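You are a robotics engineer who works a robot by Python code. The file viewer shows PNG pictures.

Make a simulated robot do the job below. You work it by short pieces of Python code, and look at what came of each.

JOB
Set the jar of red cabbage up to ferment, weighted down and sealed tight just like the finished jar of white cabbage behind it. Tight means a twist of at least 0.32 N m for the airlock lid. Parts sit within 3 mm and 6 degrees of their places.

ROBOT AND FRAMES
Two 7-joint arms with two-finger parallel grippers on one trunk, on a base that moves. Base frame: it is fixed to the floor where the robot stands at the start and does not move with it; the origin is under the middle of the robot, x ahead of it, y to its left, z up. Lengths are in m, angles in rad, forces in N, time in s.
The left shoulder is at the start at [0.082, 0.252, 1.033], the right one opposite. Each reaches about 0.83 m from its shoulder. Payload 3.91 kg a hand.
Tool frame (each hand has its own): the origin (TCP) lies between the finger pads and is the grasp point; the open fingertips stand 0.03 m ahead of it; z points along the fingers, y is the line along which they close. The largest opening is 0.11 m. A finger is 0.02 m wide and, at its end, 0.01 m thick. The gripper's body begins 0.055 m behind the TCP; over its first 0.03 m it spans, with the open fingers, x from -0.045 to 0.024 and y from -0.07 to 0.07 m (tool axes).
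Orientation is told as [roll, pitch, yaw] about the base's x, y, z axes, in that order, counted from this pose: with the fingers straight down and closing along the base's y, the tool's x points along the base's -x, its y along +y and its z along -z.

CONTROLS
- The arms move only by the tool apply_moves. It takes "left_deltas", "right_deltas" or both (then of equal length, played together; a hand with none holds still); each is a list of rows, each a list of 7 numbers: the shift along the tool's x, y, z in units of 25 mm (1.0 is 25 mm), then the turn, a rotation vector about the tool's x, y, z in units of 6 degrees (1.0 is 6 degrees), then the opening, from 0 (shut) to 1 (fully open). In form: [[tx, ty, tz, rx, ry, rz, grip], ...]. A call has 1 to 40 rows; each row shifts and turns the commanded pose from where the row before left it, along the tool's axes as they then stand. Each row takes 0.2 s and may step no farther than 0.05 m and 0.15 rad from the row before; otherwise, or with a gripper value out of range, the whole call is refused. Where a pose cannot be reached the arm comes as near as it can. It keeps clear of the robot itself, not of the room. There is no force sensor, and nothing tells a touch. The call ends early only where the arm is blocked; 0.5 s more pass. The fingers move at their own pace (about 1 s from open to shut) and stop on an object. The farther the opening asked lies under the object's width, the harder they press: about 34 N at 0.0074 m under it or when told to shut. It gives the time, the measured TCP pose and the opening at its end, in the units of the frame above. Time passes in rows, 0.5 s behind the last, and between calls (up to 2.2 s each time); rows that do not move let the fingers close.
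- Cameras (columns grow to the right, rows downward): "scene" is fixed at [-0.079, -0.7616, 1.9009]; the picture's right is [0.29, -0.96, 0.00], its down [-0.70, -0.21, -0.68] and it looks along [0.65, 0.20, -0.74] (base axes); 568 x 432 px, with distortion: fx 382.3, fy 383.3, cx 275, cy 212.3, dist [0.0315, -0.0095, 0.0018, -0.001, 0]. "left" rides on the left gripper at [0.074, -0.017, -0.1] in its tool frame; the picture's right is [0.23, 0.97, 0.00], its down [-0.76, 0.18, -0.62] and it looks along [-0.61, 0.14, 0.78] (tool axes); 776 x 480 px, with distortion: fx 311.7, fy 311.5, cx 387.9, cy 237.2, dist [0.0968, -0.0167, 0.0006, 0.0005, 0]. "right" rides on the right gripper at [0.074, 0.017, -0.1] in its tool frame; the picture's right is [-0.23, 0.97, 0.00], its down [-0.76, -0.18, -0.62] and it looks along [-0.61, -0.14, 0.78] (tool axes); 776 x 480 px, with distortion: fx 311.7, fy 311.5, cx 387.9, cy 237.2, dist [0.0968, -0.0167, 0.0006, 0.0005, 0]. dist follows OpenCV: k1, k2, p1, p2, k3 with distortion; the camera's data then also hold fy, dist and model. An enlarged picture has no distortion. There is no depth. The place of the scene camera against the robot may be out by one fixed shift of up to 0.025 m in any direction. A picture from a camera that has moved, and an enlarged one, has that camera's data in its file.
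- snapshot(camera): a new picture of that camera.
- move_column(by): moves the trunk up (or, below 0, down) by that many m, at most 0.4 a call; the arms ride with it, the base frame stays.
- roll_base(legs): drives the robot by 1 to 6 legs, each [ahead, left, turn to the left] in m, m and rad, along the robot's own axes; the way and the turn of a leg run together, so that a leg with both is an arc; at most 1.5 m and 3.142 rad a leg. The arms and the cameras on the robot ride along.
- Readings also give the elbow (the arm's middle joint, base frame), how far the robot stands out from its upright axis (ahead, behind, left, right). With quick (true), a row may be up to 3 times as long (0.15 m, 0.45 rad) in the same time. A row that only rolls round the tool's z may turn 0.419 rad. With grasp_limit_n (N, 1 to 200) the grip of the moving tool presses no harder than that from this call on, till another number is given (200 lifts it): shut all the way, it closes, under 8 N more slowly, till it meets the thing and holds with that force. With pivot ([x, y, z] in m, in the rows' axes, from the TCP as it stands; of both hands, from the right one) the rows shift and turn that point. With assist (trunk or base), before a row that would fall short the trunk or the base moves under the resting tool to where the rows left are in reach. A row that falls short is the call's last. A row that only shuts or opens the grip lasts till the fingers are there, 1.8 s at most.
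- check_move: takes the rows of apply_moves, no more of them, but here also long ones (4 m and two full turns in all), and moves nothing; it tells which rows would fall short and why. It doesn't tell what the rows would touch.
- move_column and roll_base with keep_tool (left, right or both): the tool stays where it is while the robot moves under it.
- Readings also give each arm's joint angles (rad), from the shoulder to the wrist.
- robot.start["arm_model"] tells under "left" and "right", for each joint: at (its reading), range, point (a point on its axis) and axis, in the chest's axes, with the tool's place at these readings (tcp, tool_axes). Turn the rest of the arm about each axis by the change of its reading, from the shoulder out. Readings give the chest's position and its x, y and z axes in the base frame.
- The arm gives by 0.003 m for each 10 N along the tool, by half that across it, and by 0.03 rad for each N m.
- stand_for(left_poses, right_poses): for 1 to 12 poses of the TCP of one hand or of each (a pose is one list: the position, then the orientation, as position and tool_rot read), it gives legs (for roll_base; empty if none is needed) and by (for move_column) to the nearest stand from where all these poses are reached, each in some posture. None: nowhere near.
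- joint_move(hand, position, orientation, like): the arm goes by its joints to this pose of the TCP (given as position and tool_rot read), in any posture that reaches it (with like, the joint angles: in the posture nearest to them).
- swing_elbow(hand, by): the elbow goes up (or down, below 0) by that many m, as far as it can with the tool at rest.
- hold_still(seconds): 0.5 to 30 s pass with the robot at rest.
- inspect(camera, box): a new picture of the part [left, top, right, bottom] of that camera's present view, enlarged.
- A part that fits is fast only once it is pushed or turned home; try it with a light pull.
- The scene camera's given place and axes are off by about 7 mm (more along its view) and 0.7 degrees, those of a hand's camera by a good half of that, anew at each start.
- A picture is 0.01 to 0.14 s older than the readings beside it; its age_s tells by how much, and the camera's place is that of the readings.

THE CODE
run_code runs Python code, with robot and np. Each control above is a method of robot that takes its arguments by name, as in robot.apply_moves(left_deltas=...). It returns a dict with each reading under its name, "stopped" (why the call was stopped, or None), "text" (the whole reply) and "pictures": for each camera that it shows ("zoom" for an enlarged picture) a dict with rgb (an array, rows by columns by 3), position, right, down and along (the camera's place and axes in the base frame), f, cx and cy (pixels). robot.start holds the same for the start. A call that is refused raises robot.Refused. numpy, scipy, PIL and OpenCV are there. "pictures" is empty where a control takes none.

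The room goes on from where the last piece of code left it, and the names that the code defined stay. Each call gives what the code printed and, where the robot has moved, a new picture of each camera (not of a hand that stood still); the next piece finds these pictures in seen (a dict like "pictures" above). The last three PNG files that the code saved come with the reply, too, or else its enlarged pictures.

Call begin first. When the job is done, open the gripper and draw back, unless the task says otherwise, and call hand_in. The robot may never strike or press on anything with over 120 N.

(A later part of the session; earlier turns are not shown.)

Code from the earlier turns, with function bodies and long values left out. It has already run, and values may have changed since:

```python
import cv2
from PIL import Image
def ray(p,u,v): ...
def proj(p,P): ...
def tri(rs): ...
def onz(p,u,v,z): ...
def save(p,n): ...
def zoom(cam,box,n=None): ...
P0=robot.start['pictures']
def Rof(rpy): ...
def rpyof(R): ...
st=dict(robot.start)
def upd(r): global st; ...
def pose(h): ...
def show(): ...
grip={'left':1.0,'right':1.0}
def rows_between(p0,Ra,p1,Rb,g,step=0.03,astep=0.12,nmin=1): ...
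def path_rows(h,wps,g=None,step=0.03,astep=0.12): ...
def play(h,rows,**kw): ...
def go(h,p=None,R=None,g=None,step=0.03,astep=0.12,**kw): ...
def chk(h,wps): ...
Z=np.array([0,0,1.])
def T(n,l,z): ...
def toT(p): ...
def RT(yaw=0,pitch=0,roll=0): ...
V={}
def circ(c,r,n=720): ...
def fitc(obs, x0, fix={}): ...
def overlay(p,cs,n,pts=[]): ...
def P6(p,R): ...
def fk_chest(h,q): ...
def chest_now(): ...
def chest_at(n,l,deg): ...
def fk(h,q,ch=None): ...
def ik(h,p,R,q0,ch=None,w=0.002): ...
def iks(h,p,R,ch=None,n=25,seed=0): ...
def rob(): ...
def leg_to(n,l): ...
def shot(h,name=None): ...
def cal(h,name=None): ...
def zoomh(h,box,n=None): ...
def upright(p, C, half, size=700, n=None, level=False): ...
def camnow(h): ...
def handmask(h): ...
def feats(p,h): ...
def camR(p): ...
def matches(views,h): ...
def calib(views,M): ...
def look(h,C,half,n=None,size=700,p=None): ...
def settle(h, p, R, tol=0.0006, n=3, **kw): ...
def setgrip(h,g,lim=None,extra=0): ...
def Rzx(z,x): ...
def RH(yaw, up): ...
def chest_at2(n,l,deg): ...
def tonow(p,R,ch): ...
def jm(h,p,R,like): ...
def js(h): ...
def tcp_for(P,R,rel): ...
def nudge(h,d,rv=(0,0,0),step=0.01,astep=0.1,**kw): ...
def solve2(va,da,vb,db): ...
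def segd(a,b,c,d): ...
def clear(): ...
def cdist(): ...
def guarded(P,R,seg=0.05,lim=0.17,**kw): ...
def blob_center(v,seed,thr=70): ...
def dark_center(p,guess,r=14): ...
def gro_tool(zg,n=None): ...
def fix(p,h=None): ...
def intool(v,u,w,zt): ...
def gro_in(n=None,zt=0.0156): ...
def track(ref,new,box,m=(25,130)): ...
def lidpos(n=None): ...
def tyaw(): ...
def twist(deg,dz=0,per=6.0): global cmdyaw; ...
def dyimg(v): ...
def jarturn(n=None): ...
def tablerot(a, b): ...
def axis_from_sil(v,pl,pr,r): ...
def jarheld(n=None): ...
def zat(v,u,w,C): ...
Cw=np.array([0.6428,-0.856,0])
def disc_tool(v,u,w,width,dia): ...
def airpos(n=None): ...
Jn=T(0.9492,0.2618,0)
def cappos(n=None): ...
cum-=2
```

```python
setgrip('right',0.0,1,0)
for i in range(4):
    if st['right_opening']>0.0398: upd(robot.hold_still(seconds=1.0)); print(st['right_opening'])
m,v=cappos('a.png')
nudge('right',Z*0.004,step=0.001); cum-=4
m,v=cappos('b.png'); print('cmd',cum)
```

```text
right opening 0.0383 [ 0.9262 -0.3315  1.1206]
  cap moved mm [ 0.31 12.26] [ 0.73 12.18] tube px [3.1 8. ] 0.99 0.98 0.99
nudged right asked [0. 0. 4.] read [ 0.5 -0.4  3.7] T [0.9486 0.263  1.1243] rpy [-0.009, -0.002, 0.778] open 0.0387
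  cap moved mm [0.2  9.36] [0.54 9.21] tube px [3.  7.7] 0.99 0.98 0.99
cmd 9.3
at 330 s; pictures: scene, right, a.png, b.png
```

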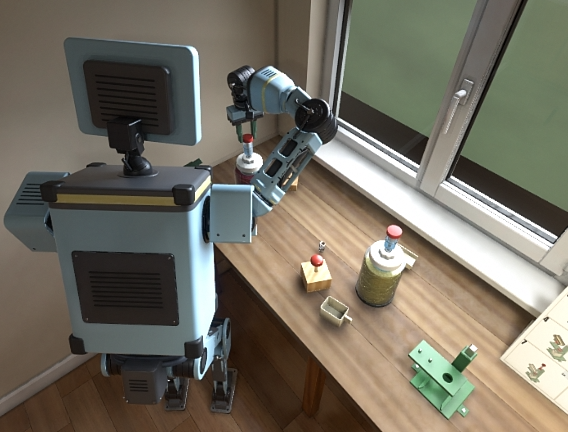

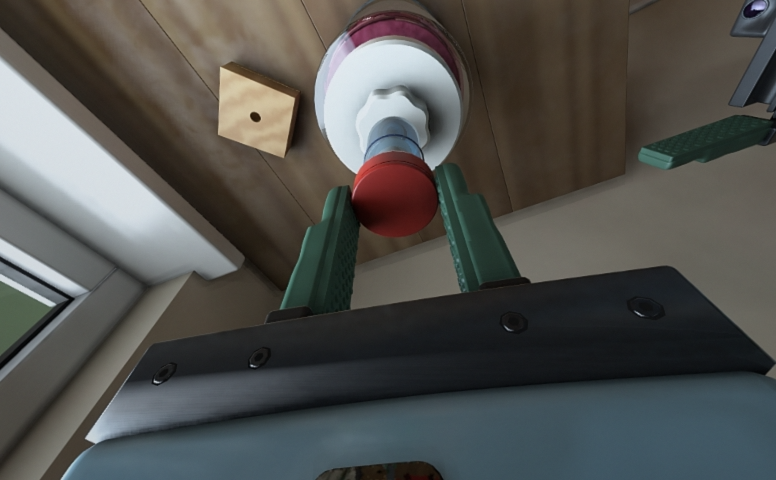

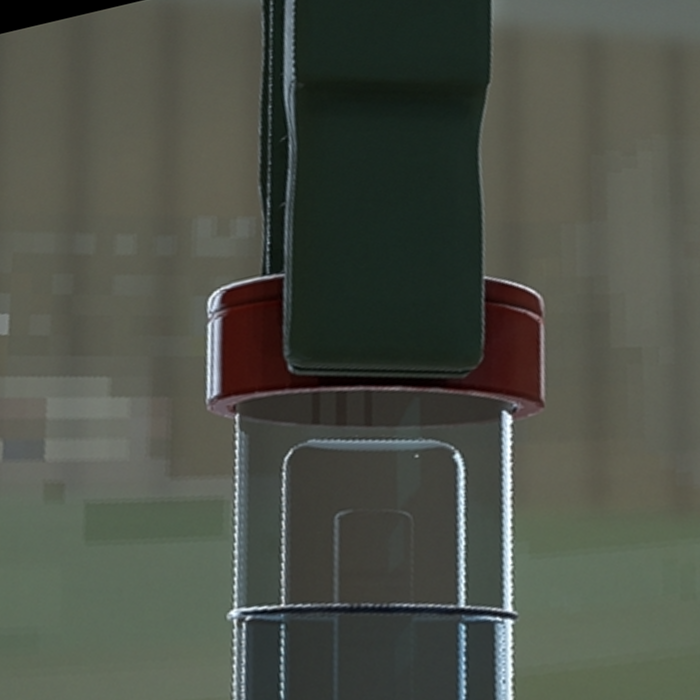

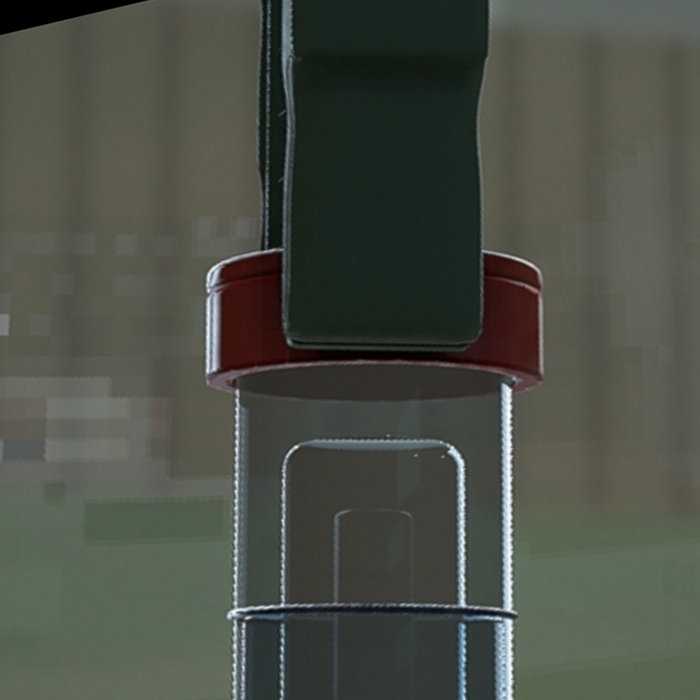

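```python
setgrip('right',0.0,30,1)
for dz in [0.004,0.004,0.003]:
    nudge('right',-Z*dz,step=0.001); cum+=dz*1000
m,v=cappos(); print('cmd',cum)
nudge('right',Z*0.006,step=0.001); cum-=6
setgrip('right',0.42,None,1)
nudge('right',Z*0.002,step=0.001); cum-=2
m,v=cappos(); print('cmd',cum)
setgrip('right',0.0,1,0)
for i in range(3): upd(robot.hold_still(seconds=1.0)); print(st['right_opening'])
m,v=cappos('a.png')
for dz in [0.0015,0.0015]:
    nudge('right',Z*dz,step=0.0005); cum-=dz*1000
    m,v=cappos('b.png'); print('cmd',cum)
```

```text
right opening 0.0382 [ 0.9267 -0.3318  1.1244]
nudged right asked [-0. -0. -4.] read [-0.4 -1.9 -4.7] T [0.9493 0.2613 1.1197] rpy [-0.009, -0.002, 0.778] open 0.0382
nudged right asked [-0. -0. -4.] read [-0.6  1.8  0.7] T [0.9477 0.2624 1.1204] rpy [-0.005, -0.004, 0.778] open 0.0382
nudged right asked [-0. -0. -3.] read [-0.2  0.1  0. ] T [0.9475 0.2624 1.1204] rpy [-0.005, -0.004, 0.778] open 0.0382
  cap moved mm [ 0.35 12.84] [ 0.79 12.7 ] tube px [0.7 7.3] 0.98 0.98 0.99
cmd 20.3
nudged right asked [0. 0. 6.] read [-0.1 -0.3 -0.2] T [0.9476 0.2621 1.1202] rpy [-0.006, 0.002, 0.779] open 0.0382
right opening 0.0461 [ 0.9274 -0.3331  1.119 ]
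nudged right asked [0. 0. 2.] read [-1.5  2.1  2.4] T [0.9474 0.2632 1.1214] rpy [-0.006, 0.004, 0.779] open 0.0461
  cap moved mm [ 0.01 12.11] [ 0.59 12.03] tube px [0.5 5.7] 0.98 0.98 0.98
cmd 12.3
right opening 0.0386 [ 0.9259 -0.331   1.1216]
0.0387
0.0387
0.0387
  cap moved mm [ 0.03 12.13] [ 0.61 12.04] tube px [-0.3  6.2] 0.98 0.98 0.98
nudged right asked [0.  0.  1.5] read [ 0.8 -2.   3.9] T [0.9492 0.2621 1.1255] rpy [-0.006, 0.002, 0.779] open 0.0387
  cap moved mm [ 0.08 10.38] [ 0.52 10.3 ] tube px [1.4 5.1] 0.99 0.98 0.98
cmd 10.8
nudged right asked [0.  0.  1.5] read [ 0.2  1.  -0.1] T [0.9488 0.263  1.1254] rpy [-0.006, 0.004, 0.779] open 0.0387
  cap moved mm [0.18 9.68] [0.65 9.62] tube px [-0.1  6. ] 0.98 0.98 0.99
cmd 9.3
at 343 s; pictures: scene, a.png, b.png
```

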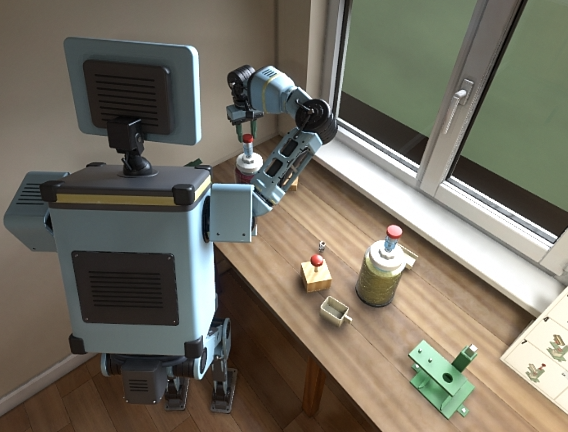

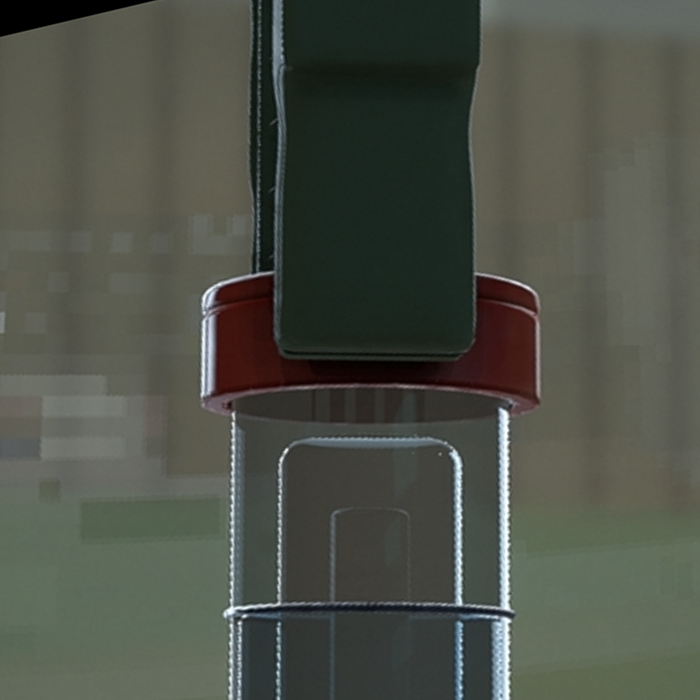

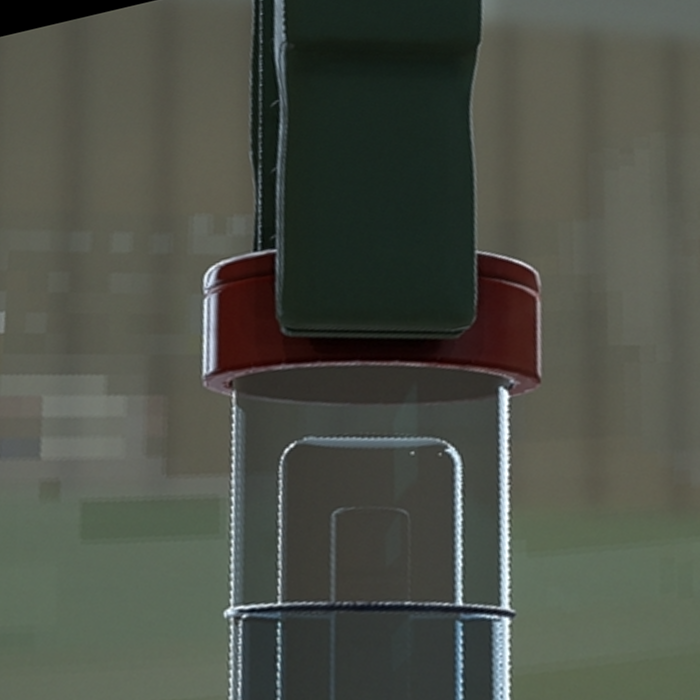

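```python
setgrip('right',0.0,25,1)
nudge('right',-Z*0.0055,step=0.001); cum+=5.5
m,v=cappos(); print('cmd',cum)
V['k5L']=look('left',Jn+Z*1.08,0.04,'c.png')
grel=np.array([-0.0004,-0.0005,0.03]); cmdyaw=tyaw()
for i in range(3):
    lag=twist(30,0,per=5)
V['k6L']=look('left',Jn+Z*1.08,0.04,'a.png')
```

```text
right opening 0.0382 [ 0.9269 -0.3319  1.1255]
nudged right asked [-0.  -0.  -5.5] read [ 1.6 -0.6 -3.7] T [0.9504 0.2635 1.1218] rpy [-0.008, 0.002, 0.779] open 0.0382
  cap moved mm [ 0.02 12.33] [ 0.58 12.21] tube px [0.3 6.2] 0.98 0.98 0.98
cmd 14.8
twist 30 cmd yaw 49.8 lag deg 0.21 T [0.949  0.2632 1.121 ] rp [-0.005, -0.002] j7 -2.295 open 0.0382
twist 30 cmd yaw 19.8 lag deg 0.18 T [0.9496 0.2629 1.121 ] rp [-0.006, -0.01] j7 -1.777 open 0.0382
twist 30 cmd yaw -10.2 lag deg 0.39 T [0.9503 0.2612 1.1218] rp [-0.003, -0.004] j7 -1.271 open 0.0382
at 350 s; pictures: scene, right, c.png, a.png
```

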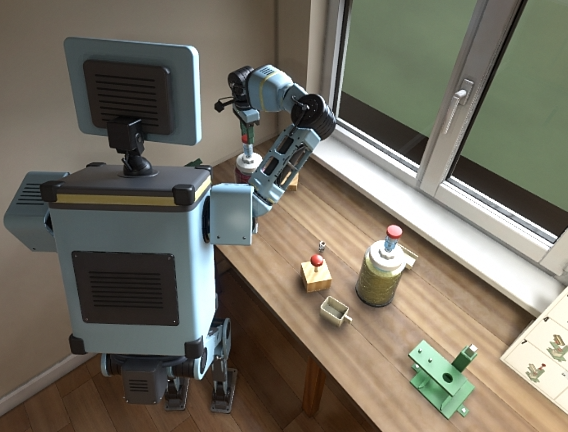

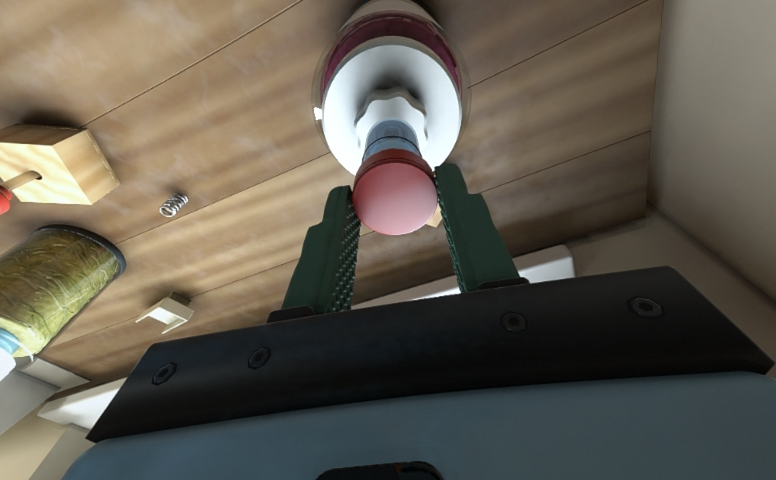

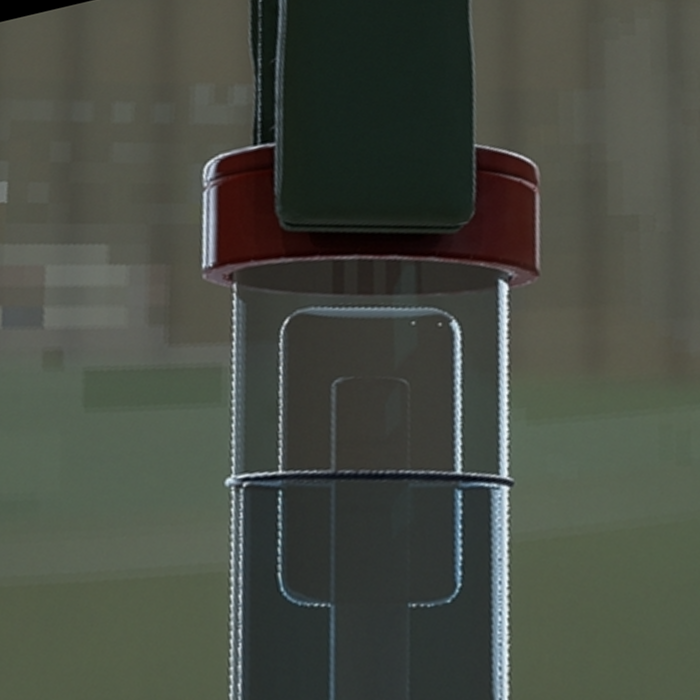

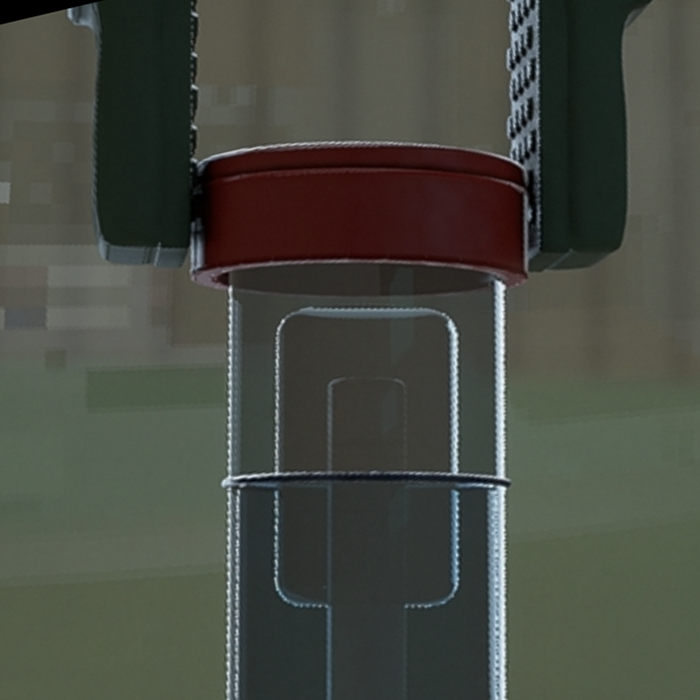

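```python
nudge('right',Z*0.0025,step=0.001)
nudge('right',V['k6L']['right']*0.0008)
nudge('right',-Z*0.006,step=0.001)
V['k7L']=look('left',Jn+Z*1.08,0.04,'c.png')
nudge('right',Z*0.0045,step=0.001)
setgrip('right',0.6,200,1)
nudge('right',Z*0.05,step=0.008)
upd(robot.hold_still(seconds=1.0))
V['f1L']=look('left',Jn+Z*1.035,0.09,'a.png')
V['f1R']=look('right',Jn+Z*1.07,0.06,'b.png')
```

```text
nudged right asked [0.  0.  2.5] read [-0.3 -0.1  0.2] T [0.9501 0.261  1.122 ] rpy [-0.003, -0.002, -0.789] open 0.0382
nudged right asked [-0.6153 -0.5113  0.    ] read [-0.1  0.   0. ] T [0.95   0.2609 1.122 ] rpy [-0.001, -0.002, -0.789] open 0.0382
nudged right asked [-0. -0. -6.] read [-0.6  1.2 -1.6] T [0.9488 0.2616 1.1204] rpy [-0.002, -0.008, -0.793] open 0.0382
nudged right asked [0.  0.  4.5] read [0.2 0.1 0.3] T [0.9489 0.2618 1.1207] rpy [-0.008, -0.006, -0.793] open 0.0382
right opening 0.0664 [ 0.9277 -0.3323  1.1202]
nudged right asked [ 0.  0. 50.] read [-0.6 -1.6 51. ] T [0.95   0.2616 1.1712] rpy [-0.001, 0.001, -0.79] open 0.0664
at 357 s; pictures: scene, right, c.png, a.png, b.png
```

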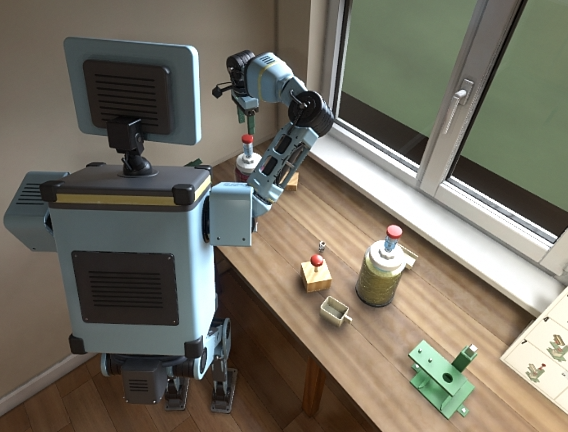

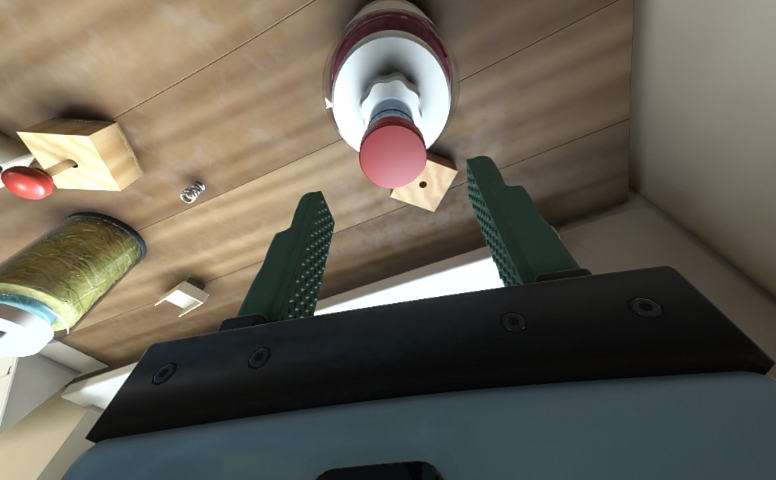

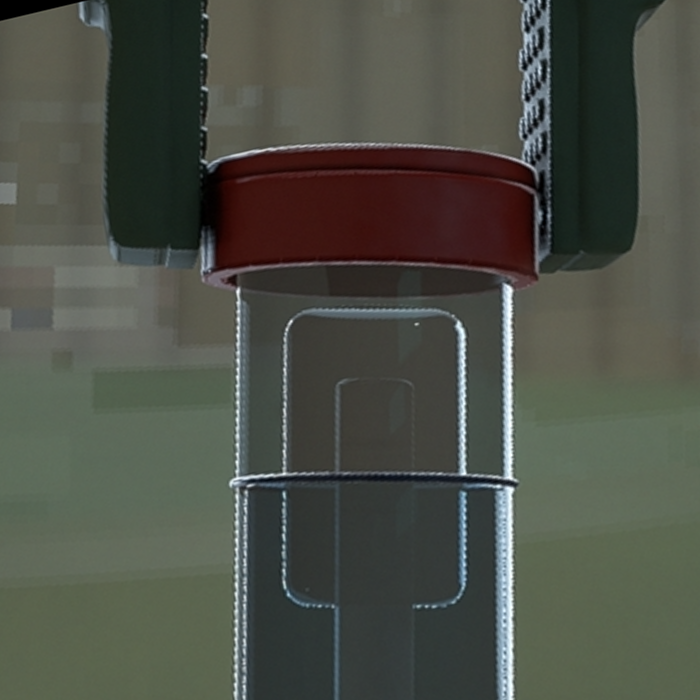

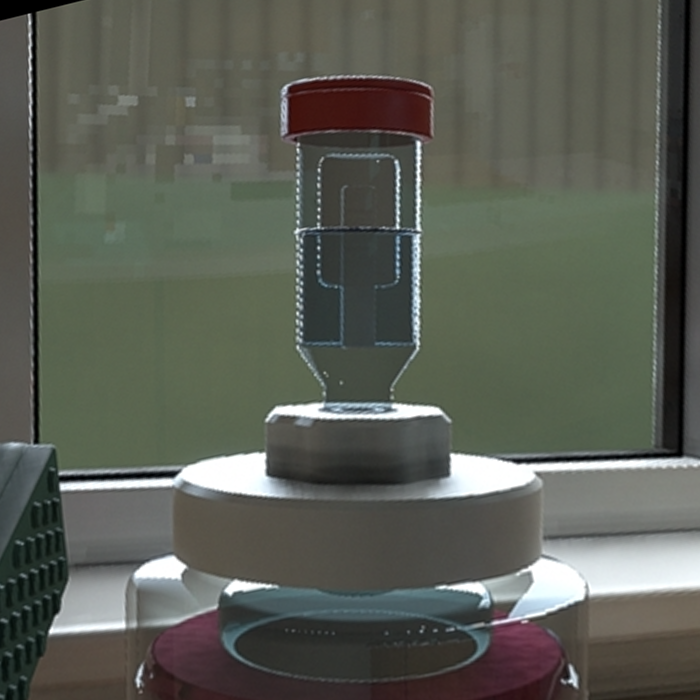

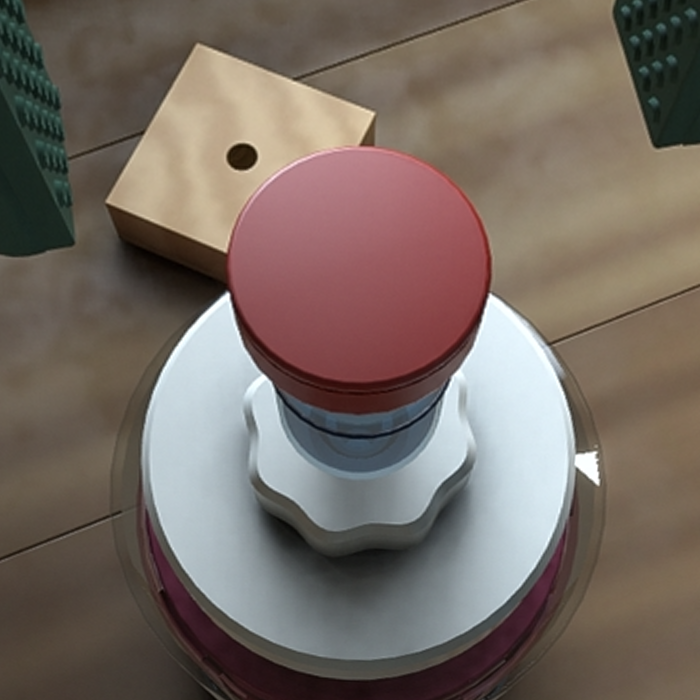

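```python
ours={k:round(zat(V['f1L'],*uv,Jn),4) for k,uv in dict(captop=(357,87),capbot=(357,137),ring=(358,232),cone_top=(358,347),grommet=(358,409),lidtop=(358,478),cabbage=(358,668)).items()}
print(ours,{k:round((v-ours['grommet'])*1000,1) for k,v in ours.items()})
refz={k:round(zat(V['wjA'],*uv,Cw),4) for k,uv in dict(captop=(333,19),capbot=(333,69),ring=(334,173),cone_top=(334,287),grommet=(334,351),lidtop=(334,420),cabbage=(334,592)).items()}
print(refz,{k:round((v-refz['grommet'])*1000,1) for k,v in refz.items()})
grip['right']=1.0
nudge('right',Z*0.04,step=0.01)
go('right',None,RT(45,0)); js('right'); js('left')
r=upd(robot.roll_base(legs=[leg_to(0.16,-0.02)])); print(rob()); js('right'); js('left')
```

```text
{'captop': np.float64(1.1021), 'capbot': np.float64(1.0894), 'ring': np.float64(1.0652), 'cone_top': np.float64(1.0358), 'grommet': np.float64(1.0198), 'lidtop': np.float64(1.0019), 'cabbage': np.float64(0.9522)} {'captop': np.float64(82.3), 'capbot': np.float64(69.6), 'ring': np.float64(45.4), 'cone_top': np.float64(16.0), 'grommet': np.float64(0.0), 'lidtop': np.float64(-17.9), 'cabbage': np.float64(-67.6)}
{'captop': np.float64(1.1033), 'capbot': np.float64(1.0916), 'ring': np.float64(1.0666), 'cone_top': np.float64(1.038), 'grommet': np.float64(1.0214), 'lidtop': np.float64(1.003), 'cabbage': np.float64(0.9551)} {'captop': np.float64(81.9), 'capbot': np.float64(70.2), 'ring': np.float64(45.2), 'cone_top': np.float64(16.6), 'grommet': np.float64(0.0), 'lidtop': np.float64(-18.4), 'cabbage': np.float64(-66.3)}
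nudged right asked [ 0.  0. 40.] read [-1.2  2.2 39.6] T [0.9479 0.2626 1.2103] rpy [0.005, -0.001, -0.792] open 0.1093
right at [ 0.926  -0.3318  1.2098] rpy [-0.003  0.     0.17 ] open 0.1093 err None [-0.1694 -0.0292 -0.0597]
right TCP [0.9479 0.2626 1.2098] q [-0.23, 2.466, 1.161, 1.588, -0.927, 1.74, -2.229] elbow [ 0.9621 -0.0376  1.3304]
left TCP [0.7577 0.2944 1.0119] q [0.634, 0.255, -0.799, 2.225, 0.965, -0.244, 2.587] elbow [0.3095 0.3589 0.8114]
(np.float64(0.1604527135490306), np.float64(-0.014942112124888274), np.float64(49.98231111437524))
right TCP [0.6462 0.1937 1.2099] q [-0.23, 2.466, 1.161, 1.588, -0.927, 1.74, -2.229] elbow [ 0.6624 -0.1053  1.3323]
left TCP [0.4577 0.2257 1.0121] q [0.634, 0.255, -0.799, 2.225, 0.965, -0.244, 2.587] elbow [0.0116 0.289  0.8084]
at 364 s; pictures: scene, right, left
```

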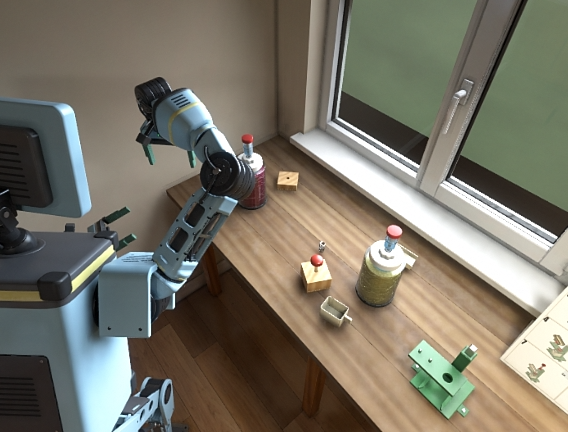

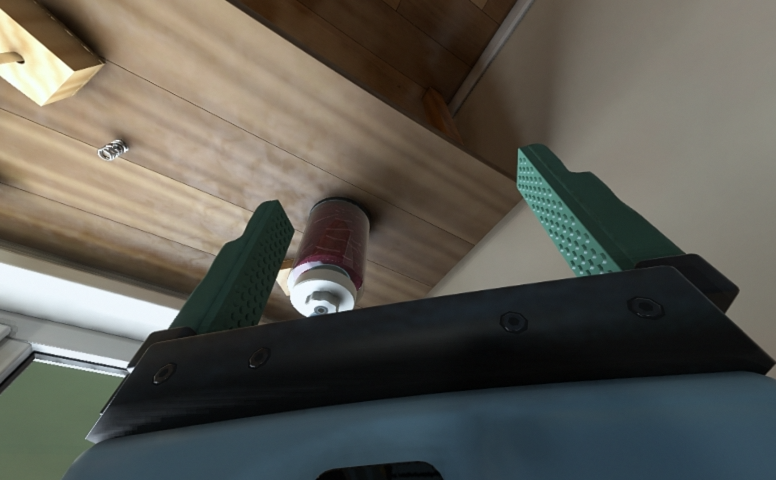

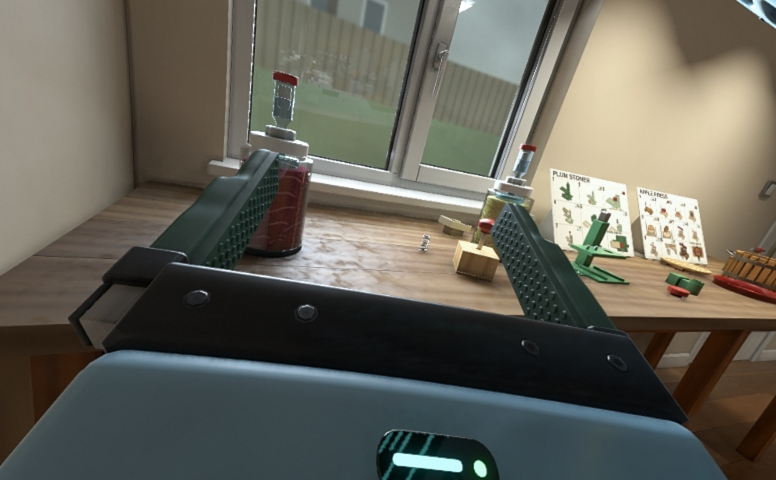

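```python
r=upd(robot.roll_base(legs=[leg_to(0.03,-0.02)])); print(rob())
upd(robot.hold_still(seconds=2.0))
za=zoomh('scene',[215,128,305,215],'a.png')
zb=zoomh('scene',[290,210,430,340],'b.png')
s=upd(robot.snapshot(camera='scene'))['pictures']['scene']
a0=cv2.resize(P0['scene']['rgb'][120:,200:],None,fx=1.6,fy=1.6);a1=cv2.resize(s['rgb'][120:,200:],None,fx=1.6,fy=1.6)
Image.fromarray(np.hstack([a0,a1])).save('c.png')
```

```text
(np.float64(0.030820808121488956), np.float64(-0.02512882382321863), np.float64(49.86771955534908))
at 367 s; pictures: scene, right, left, a.png, b.png, c.png
```

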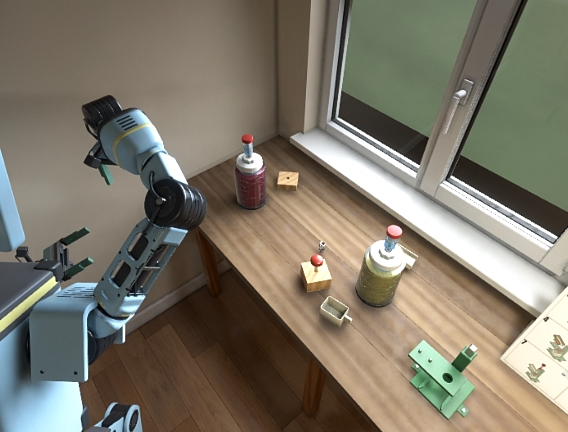

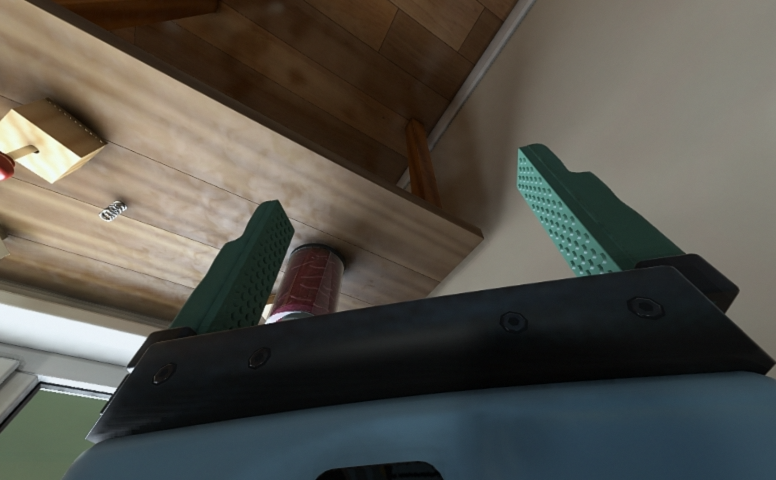

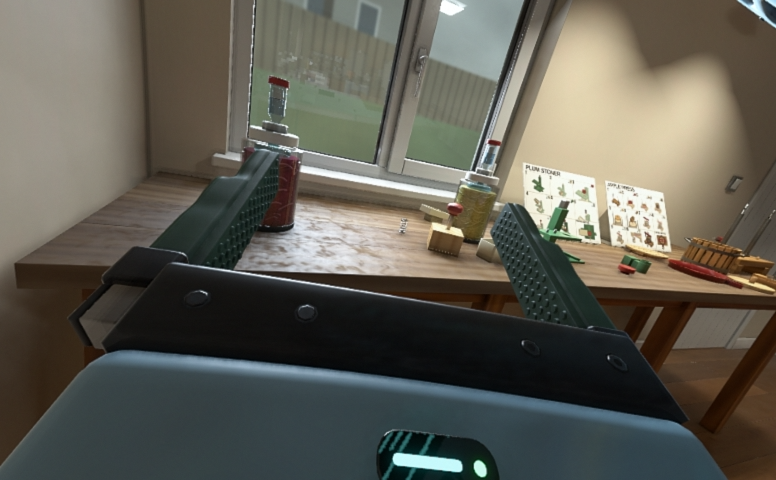

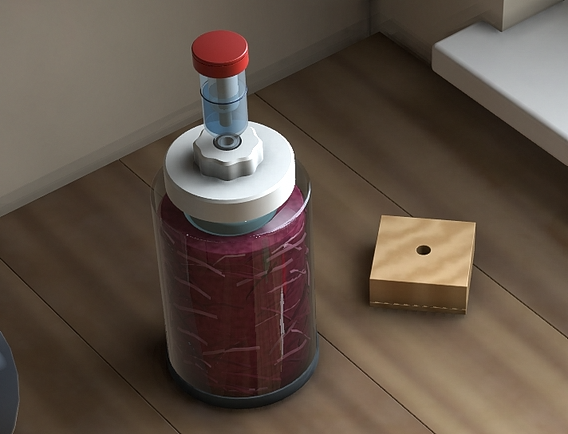

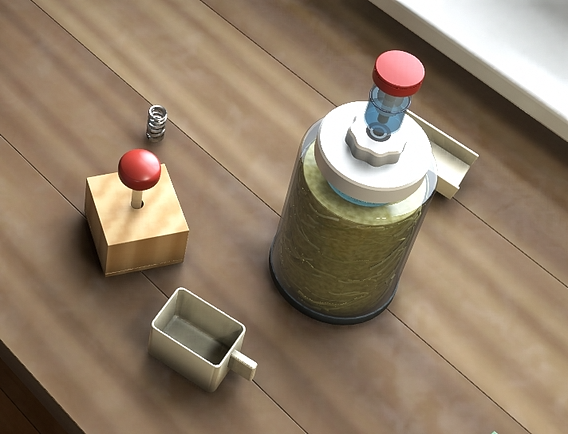

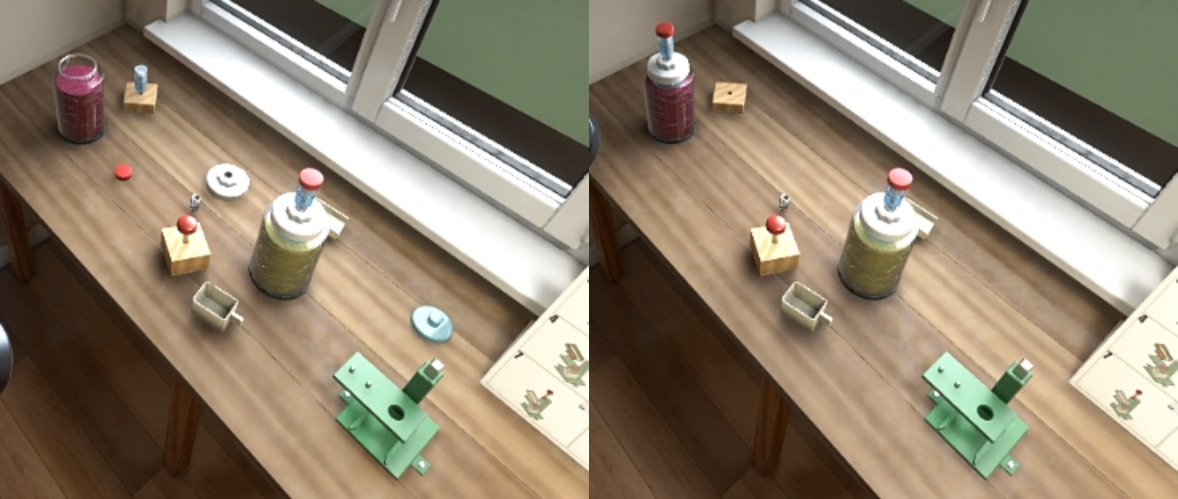

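Request:
hand_in()

```text
Handed in.
```

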